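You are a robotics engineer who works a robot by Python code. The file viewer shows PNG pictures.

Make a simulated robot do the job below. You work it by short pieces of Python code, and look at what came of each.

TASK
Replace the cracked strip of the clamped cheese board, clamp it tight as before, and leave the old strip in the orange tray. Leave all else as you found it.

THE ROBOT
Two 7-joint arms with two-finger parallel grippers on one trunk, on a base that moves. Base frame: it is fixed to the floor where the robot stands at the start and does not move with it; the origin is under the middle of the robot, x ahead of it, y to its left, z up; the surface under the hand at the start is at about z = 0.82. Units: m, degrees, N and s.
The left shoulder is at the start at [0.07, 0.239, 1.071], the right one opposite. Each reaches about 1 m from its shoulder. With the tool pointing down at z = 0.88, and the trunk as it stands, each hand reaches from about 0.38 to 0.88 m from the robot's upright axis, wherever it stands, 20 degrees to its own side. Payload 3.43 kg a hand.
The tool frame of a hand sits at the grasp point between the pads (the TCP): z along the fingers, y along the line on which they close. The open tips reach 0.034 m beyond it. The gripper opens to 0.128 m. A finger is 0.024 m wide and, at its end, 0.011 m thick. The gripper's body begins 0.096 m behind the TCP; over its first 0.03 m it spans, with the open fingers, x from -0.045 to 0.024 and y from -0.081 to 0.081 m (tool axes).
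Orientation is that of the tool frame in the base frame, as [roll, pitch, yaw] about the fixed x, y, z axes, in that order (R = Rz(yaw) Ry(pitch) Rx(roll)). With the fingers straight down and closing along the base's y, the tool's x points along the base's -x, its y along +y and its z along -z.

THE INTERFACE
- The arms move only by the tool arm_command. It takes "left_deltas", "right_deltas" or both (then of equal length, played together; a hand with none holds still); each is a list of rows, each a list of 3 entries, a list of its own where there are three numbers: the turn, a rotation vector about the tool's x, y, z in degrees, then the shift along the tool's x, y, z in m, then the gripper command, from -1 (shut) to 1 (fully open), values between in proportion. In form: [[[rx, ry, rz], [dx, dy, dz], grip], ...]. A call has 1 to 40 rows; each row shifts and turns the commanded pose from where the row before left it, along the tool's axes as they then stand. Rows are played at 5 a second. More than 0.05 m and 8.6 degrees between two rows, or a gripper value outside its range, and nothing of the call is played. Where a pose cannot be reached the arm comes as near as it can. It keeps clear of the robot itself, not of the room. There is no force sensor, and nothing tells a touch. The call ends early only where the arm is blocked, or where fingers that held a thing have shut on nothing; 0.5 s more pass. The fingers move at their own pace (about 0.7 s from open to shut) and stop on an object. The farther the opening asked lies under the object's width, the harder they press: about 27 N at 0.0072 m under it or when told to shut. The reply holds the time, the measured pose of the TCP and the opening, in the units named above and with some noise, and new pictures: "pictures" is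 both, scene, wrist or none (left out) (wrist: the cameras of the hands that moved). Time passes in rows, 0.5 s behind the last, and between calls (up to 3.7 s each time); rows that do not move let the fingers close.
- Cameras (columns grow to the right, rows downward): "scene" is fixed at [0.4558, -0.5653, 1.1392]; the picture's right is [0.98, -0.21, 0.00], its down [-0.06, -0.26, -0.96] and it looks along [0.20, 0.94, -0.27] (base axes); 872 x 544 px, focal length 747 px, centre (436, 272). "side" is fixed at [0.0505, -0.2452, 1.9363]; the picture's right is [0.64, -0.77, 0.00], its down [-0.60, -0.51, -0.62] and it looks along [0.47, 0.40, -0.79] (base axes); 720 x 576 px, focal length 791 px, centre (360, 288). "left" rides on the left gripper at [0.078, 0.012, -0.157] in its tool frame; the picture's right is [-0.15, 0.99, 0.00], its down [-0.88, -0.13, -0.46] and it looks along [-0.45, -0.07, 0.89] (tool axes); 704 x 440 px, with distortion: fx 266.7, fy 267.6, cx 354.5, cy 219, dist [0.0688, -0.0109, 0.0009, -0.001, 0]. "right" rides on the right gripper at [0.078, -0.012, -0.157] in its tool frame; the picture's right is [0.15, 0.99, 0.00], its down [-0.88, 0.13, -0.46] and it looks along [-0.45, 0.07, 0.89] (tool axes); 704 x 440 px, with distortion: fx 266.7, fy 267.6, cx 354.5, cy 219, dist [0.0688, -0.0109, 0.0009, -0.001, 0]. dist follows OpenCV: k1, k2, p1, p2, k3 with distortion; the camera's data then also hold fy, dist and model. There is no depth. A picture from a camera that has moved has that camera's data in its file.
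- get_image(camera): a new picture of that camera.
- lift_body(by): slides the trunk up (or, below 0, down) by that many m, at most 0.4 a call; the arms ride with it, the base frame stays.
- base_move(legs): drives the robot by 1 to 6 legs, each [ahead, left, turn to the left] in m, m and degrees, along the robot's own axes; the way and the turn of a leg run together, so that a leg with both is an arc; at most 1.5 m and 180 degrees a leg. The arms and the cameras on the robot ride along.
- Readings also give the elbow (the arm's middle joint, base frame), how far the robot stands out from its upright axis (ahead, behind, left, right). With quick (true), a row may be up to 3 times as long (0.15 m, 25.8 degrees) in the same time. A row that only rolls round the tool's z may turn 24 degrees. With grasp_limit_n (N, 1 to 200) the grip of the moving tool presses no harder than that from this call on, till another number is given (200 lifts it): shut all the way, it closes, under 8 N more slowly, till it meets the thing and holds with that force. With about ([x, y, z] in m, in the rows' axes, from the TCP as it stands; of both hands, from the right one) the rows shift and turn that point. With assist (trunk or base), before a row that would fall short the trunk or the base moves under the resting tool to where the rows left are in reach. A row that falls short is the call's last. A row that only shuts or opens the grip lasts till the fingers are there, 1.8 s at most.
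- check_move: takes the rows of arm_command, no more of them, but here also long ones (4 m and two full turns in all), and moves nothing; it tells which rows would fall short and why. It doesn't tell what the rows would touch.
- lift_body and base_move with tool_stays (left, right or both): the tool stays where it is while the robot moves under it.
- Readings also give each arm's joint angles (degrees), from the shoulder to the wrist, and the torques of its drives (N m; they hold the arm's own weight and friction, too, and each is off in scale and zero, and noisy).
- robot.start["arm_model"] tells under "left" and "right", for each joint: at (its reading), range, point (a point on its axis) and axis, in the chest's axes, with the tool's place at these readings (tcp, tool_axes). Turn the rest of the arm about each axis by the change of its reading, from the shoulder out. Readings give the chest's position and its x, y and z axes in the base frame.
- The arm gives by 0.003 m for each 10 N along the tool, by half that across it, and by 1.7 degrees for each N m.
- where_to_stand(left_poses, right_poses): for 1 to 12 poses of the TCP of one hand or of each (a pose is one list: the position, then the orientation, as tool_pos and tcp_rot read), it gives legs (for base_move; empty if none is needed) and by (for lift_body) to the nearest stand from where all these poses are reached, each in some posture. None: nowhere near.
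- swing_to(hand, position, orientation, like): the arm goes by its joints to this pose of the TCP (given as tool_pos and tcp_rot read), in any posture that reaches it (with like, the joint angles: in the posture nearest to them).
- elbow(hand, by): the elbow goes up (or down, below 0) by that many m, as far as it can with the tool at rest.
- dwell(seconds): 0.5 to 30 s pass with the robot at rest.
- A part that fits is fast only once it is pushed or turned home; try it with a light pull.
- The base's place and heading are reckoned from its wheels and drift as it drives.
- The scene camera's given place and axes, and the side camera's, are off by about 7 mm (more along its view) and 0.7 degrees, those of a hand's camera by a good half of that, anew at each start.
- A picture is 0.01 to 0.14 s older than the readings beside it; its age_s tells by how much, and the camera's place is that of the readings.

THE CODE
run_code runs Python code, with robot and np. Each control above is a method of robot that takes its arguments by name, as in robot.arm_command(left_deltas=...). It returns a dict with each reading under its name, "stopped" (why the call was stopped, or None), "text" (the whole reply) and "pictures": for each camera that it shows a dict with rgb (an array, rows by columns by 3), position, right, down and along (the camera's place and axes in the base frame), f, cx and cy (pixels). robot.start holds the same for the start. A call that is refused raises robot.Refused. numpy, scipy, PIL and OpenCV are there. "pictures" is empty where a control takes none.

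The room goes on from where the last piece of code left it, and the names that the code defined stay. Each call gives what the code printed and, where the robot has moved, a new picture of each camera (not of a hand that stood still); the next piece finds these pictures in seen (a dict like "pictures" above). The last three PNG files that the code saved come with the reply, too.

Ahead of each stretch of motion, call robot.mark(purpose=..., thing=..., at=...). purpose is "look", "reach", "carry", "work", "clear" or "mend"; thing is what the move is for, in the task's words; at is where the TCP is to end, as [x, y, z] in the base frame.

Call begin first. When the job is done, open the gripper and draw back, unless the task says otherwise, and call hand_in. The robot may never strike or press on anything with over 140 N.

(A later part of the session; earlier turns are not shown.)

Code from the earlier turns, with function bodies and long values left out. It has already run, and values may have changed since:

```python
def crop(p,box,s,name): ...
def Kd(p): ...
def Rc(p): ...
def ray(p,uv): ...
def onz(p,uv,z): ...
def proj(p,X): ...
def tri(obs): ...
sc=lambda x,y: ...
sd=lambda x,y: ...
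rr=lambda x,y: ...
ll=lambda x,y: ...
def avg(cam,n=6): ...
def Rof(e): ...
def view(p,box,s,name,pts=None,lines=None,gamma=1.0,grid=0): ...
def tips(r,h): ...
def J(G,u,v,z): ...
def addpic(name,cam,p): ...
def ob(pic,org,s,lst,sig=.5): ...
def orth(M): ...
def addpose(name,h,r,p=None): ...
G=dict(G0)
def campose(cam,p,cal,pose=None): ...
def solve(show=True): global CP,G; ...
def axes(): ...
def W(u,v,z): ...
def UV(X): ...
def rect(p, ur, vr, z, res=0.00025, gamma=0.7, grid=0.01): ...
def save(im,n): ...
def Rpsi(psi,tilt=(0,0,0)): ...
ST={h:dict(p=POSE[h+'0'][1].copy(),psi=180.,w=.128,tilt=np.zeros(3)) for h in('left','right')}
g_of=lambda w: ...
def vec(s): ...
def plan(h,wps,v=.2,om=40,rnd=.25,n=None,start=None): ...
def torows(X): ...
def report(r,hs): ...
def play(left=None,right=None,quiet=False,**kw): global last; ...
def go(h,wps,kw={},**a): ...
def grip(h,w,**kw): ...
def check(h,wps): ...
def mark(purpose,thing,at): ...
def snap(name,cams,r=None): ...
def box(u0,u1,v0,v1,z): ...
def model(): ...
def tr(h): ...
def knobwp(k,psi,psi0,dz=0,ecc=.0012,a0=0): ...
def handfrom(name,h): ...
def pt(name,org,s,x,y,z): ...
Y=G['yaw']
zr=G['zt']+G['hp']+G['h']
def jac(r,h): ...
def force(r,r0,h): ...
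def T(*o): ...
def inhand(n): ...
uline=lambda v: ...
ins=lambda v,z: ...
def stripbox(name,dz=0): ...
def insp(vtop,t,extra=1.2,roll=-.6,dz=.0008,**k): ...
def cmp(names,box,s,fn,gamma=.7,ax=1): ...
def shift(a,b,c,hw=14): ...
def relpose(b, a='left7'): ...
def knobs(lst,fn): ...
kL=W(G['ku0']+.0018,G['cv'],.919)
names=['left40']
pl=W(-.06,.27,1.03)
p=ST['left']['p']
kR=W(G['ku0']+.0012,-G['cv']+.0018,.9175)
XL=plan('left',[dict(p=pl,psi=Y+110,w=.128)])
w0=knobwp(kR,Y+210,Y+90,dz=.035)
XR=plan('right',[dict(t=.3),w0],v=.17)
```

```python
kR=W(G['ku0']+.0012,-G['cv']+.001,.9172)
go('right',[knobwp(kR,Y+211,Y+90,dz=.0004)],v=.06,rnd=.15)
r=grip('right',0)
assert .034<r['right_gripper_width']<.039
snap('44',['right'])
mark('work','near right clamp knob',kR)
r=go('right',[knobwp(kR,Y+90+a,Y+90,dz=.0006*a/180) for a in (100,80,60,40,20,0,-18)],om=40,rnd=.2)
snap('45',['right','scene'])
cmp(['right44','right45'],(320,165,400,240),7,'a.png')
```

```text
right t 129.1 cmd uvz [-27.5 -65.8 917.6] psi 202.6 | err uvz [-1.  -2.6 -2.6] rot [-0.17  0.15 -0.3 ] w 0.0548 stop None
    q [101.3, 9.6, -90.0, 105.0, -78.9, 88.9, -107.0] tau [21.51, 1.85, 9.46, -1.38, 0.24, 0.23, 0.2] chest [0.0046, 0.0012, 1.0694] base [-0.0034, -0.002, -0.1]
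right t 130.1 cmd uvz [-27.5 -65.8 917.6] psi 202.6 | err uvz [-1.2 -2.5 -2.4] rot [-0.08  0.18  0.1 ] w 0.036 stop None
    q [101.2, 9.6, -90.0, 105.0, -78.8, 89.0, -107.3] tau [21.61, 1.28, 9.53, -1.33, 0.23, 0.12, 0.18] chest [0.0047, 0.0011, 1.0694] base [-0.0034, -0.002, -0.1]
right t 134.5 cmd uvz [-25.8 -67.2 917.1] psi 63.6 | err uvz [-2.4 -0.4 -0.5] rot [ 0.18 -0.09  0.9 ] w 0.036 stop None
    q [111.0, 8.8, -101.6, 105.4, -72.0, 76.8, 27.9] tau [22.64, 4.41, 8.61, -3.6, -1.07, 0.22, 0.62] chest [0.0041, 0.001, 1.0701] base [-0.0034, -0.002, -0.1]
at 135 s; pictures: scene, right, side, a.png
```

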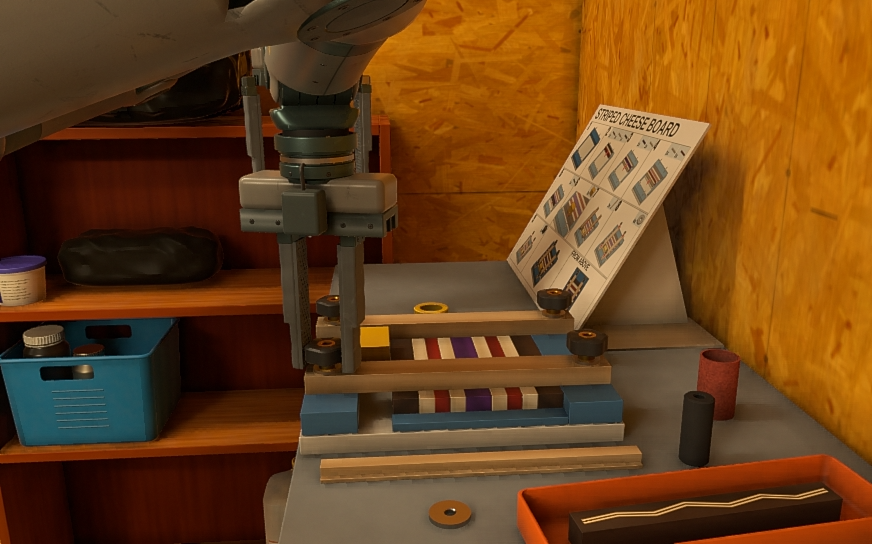

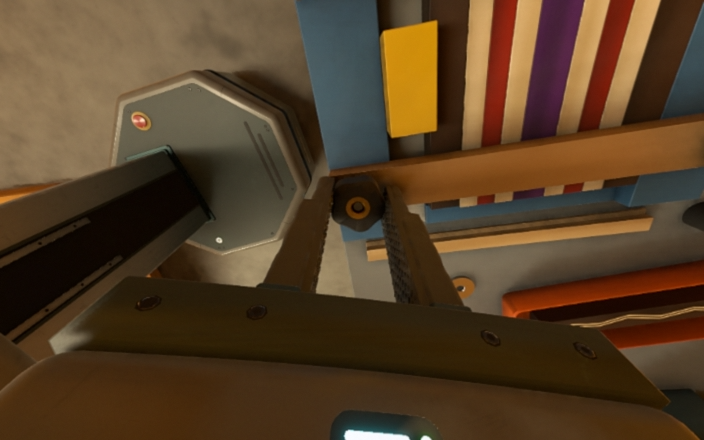

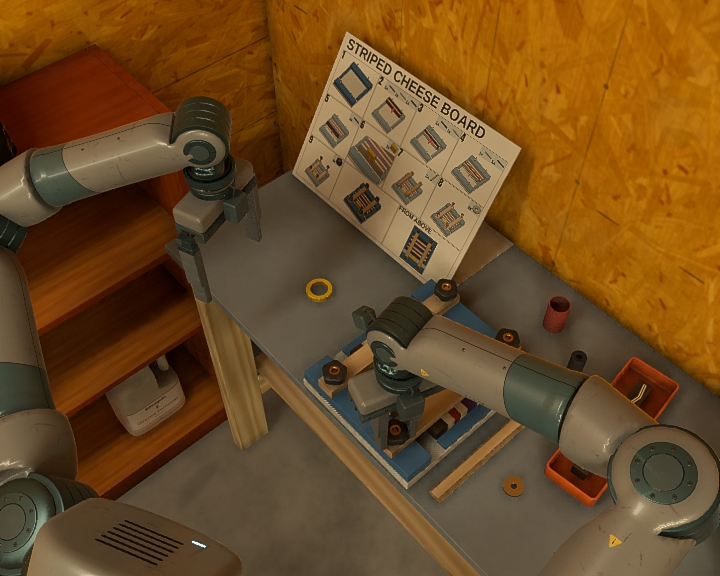

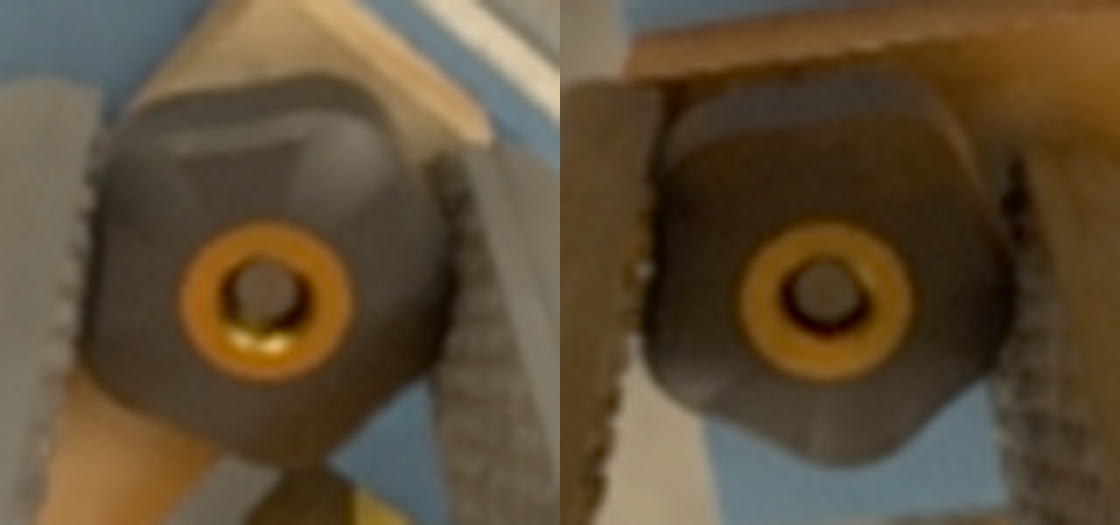

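```python
r=go('right',[knobwp(kR,Y+90-29,Y+90)],om=20,rnd=.08)
assert r['right_joint torques'][6]>.6
pr=W(-.04,-.25,1.03)
mark('clear','near right clamp knob',pr)
p=ST['right']['p']
r=go('right',[dict(w=.055,t=.3),dict(t=.4),dict(p=p+[0,0,.05],v=.1),dict(p=pr,psi=Y+110,w=.128)],rnd=.15)
snap('46',['right','scene','side','left'])
for c in('scene','side'):
    q=avg(c,4);CP[c+'46']['rgb']=q['rgb']
cmp(['scene0','scene46'],(290,275,650,460),4,'a.png',ax=0)
save(np.hstack([rect(CP[n],(-.07,.26),(-.14,.14),zr,.0004,.6,0) for n in('side5','side46')]),'b.png')
cmp(['side0','side46'],(0,0,720,576),1,'c.png')
```

```text
right t 135.7 cmd uvz [-25.8 -67.4 917.2] psi 52.6 | err uvz [-2.4 -0.3 -0.6] rot [0.14 0.02 1.2 ] w 0.0361 stop None
    q [111.8, 8.7, -102.5, 105.5, -71.3, 75.9, 38.3] tau [23.61, 5.81, 8.74, -3.64, -0.54, 0.85, 0.79] chest [0.0045, 0.0014, 1.0701] base [-0.0034, -0.002, -0.1]
right t 139.5 cmd uvz [ -40. -250. 1030.] psi 101.6 | err uvz [-1.3 -2.4  0. ] rot [-0.12  0.08  0.1 ] w 0.1274 stop None
    q [117.0, 34.3, -89.5, 120.5, -63.0, 92.1, -15.0] tau [17.62, -1.13, 7.93, -2.9, 0.03, 0.16, 0.14] chest [0.0027, 0.0019, 1.0701] base [-0.0034, -0.002, -0.1]
at 140 s; pictures: scene, right, side, a.png, b.png, c.png
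```

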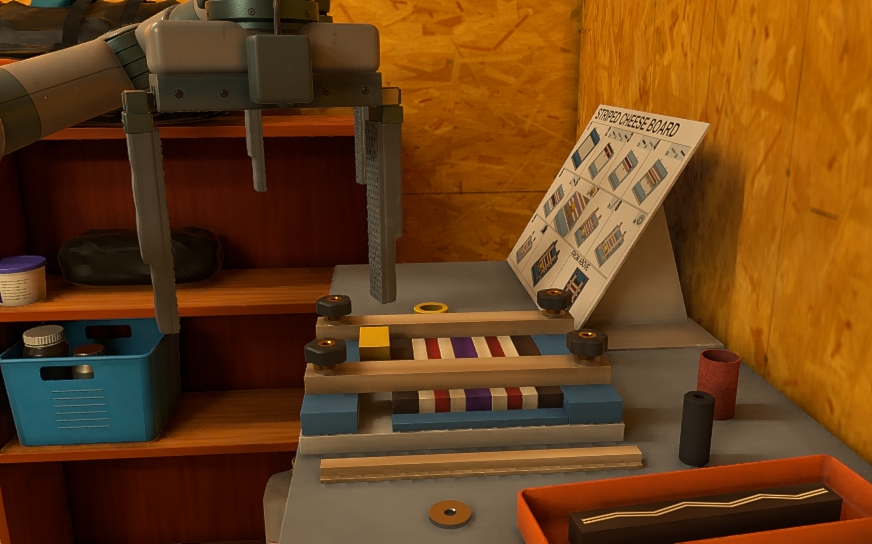

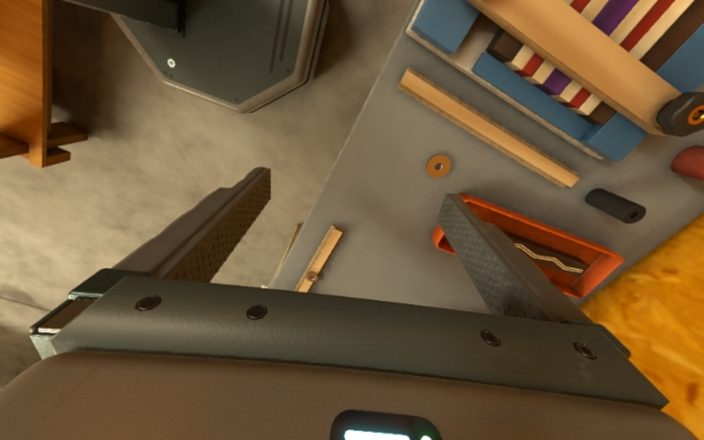

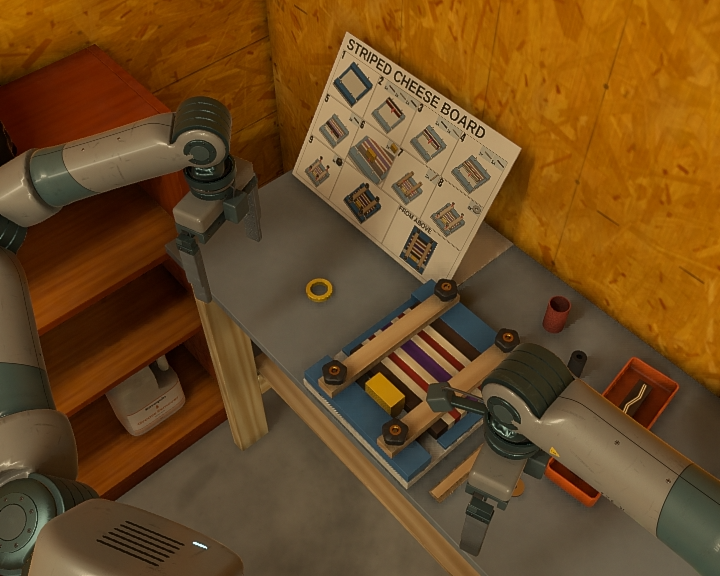

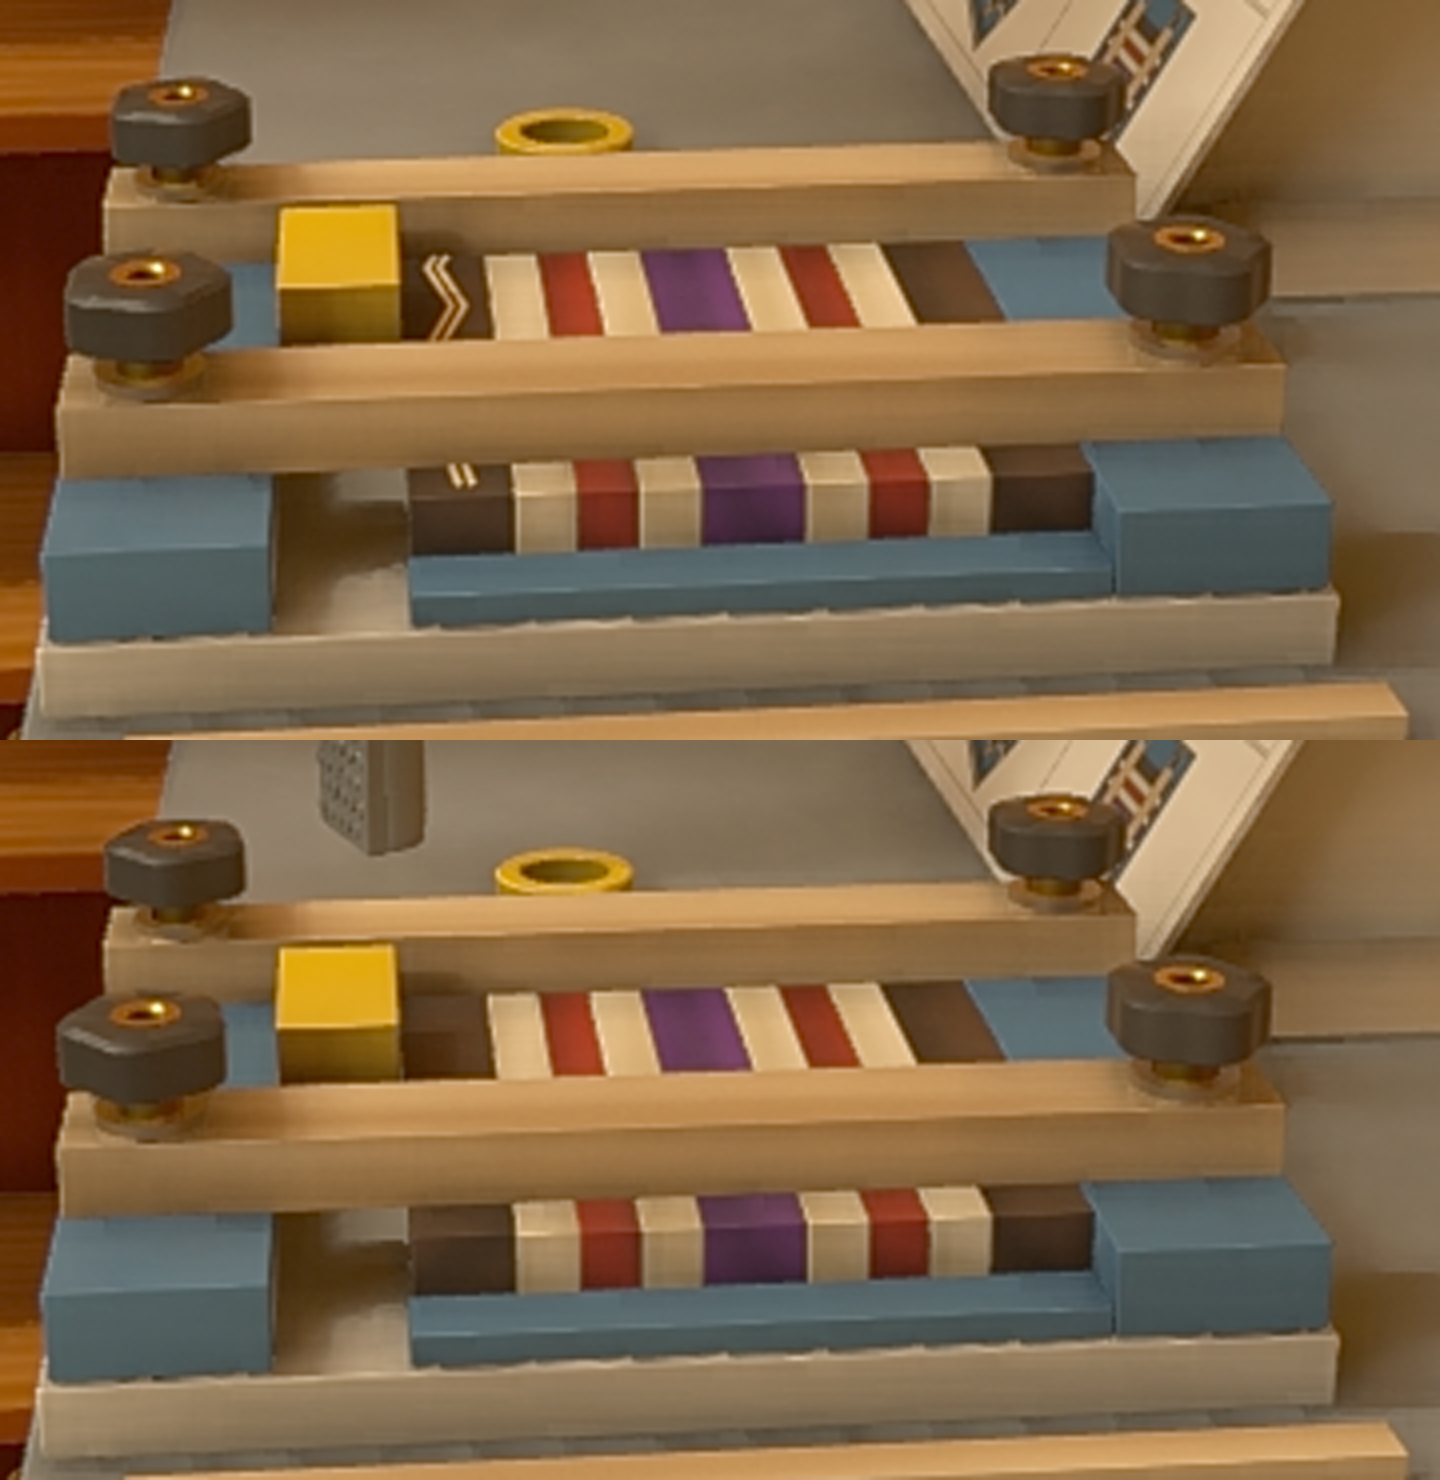

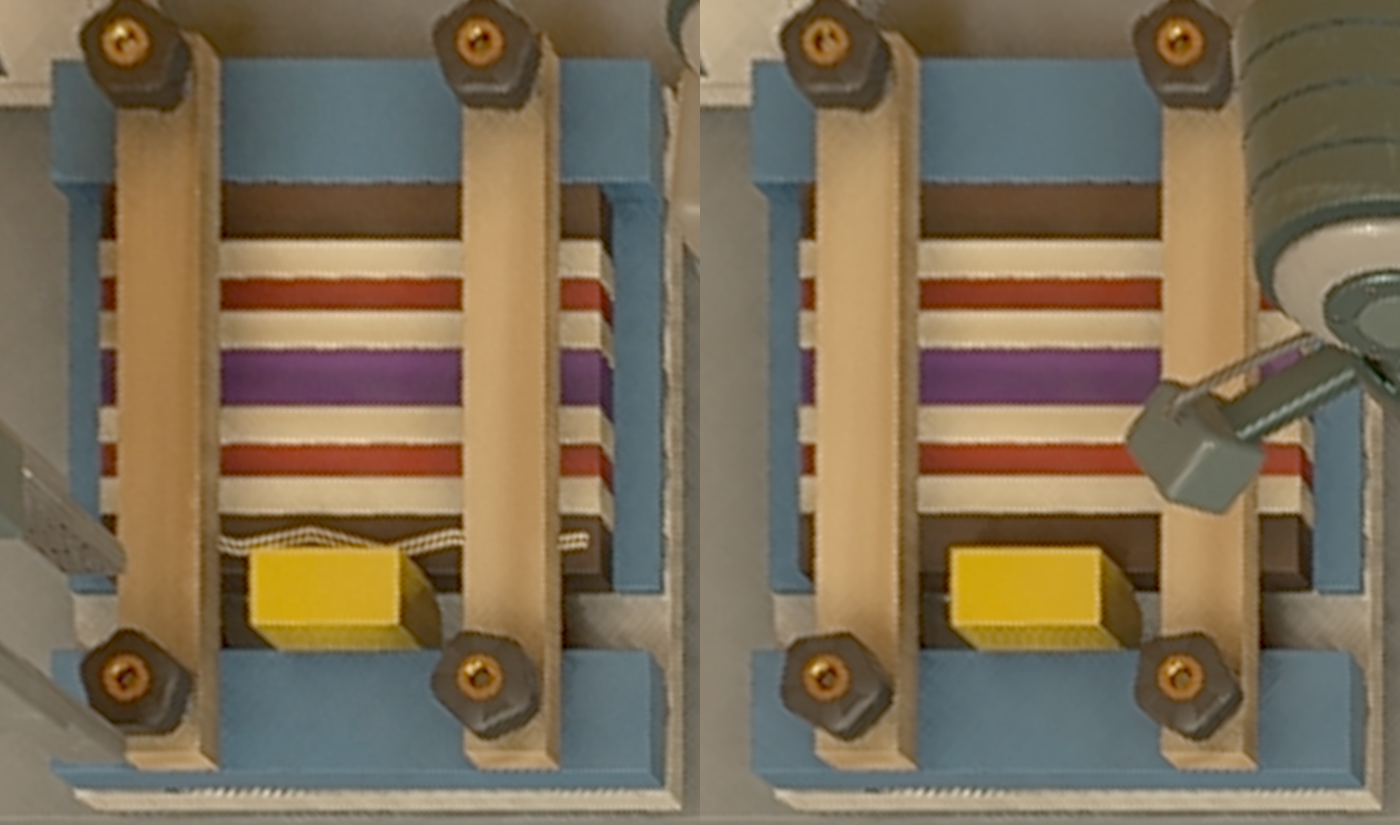

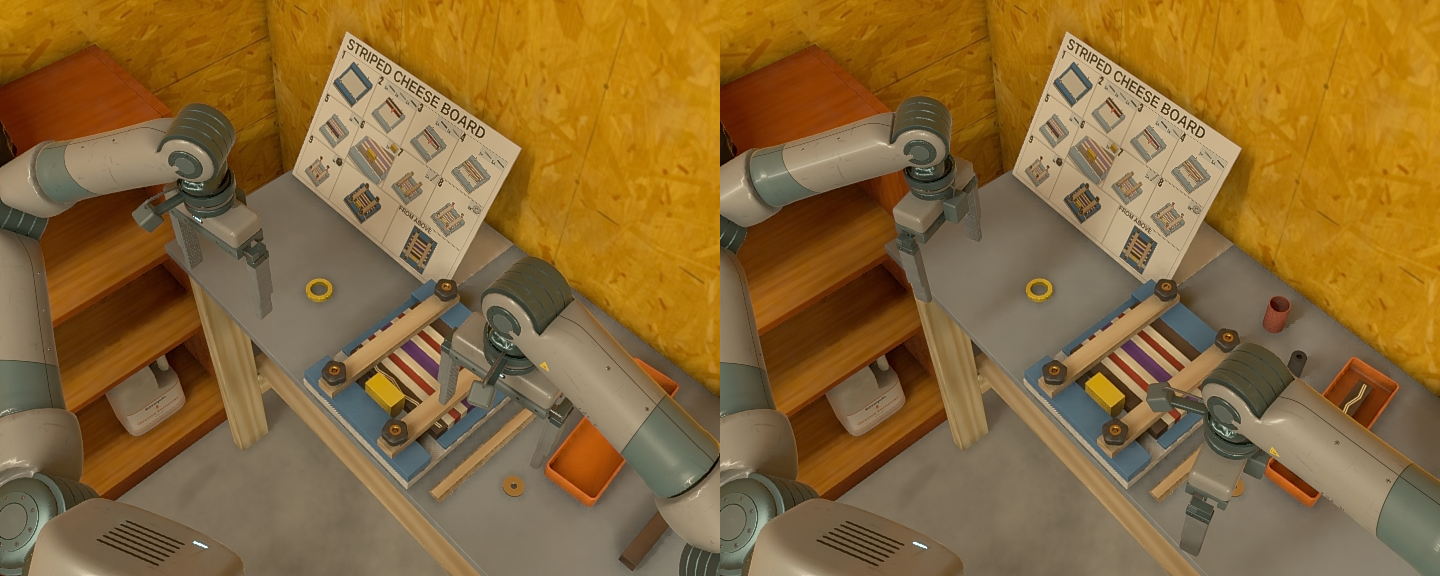

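Request:
hand_in()

```text
Handed in.
```

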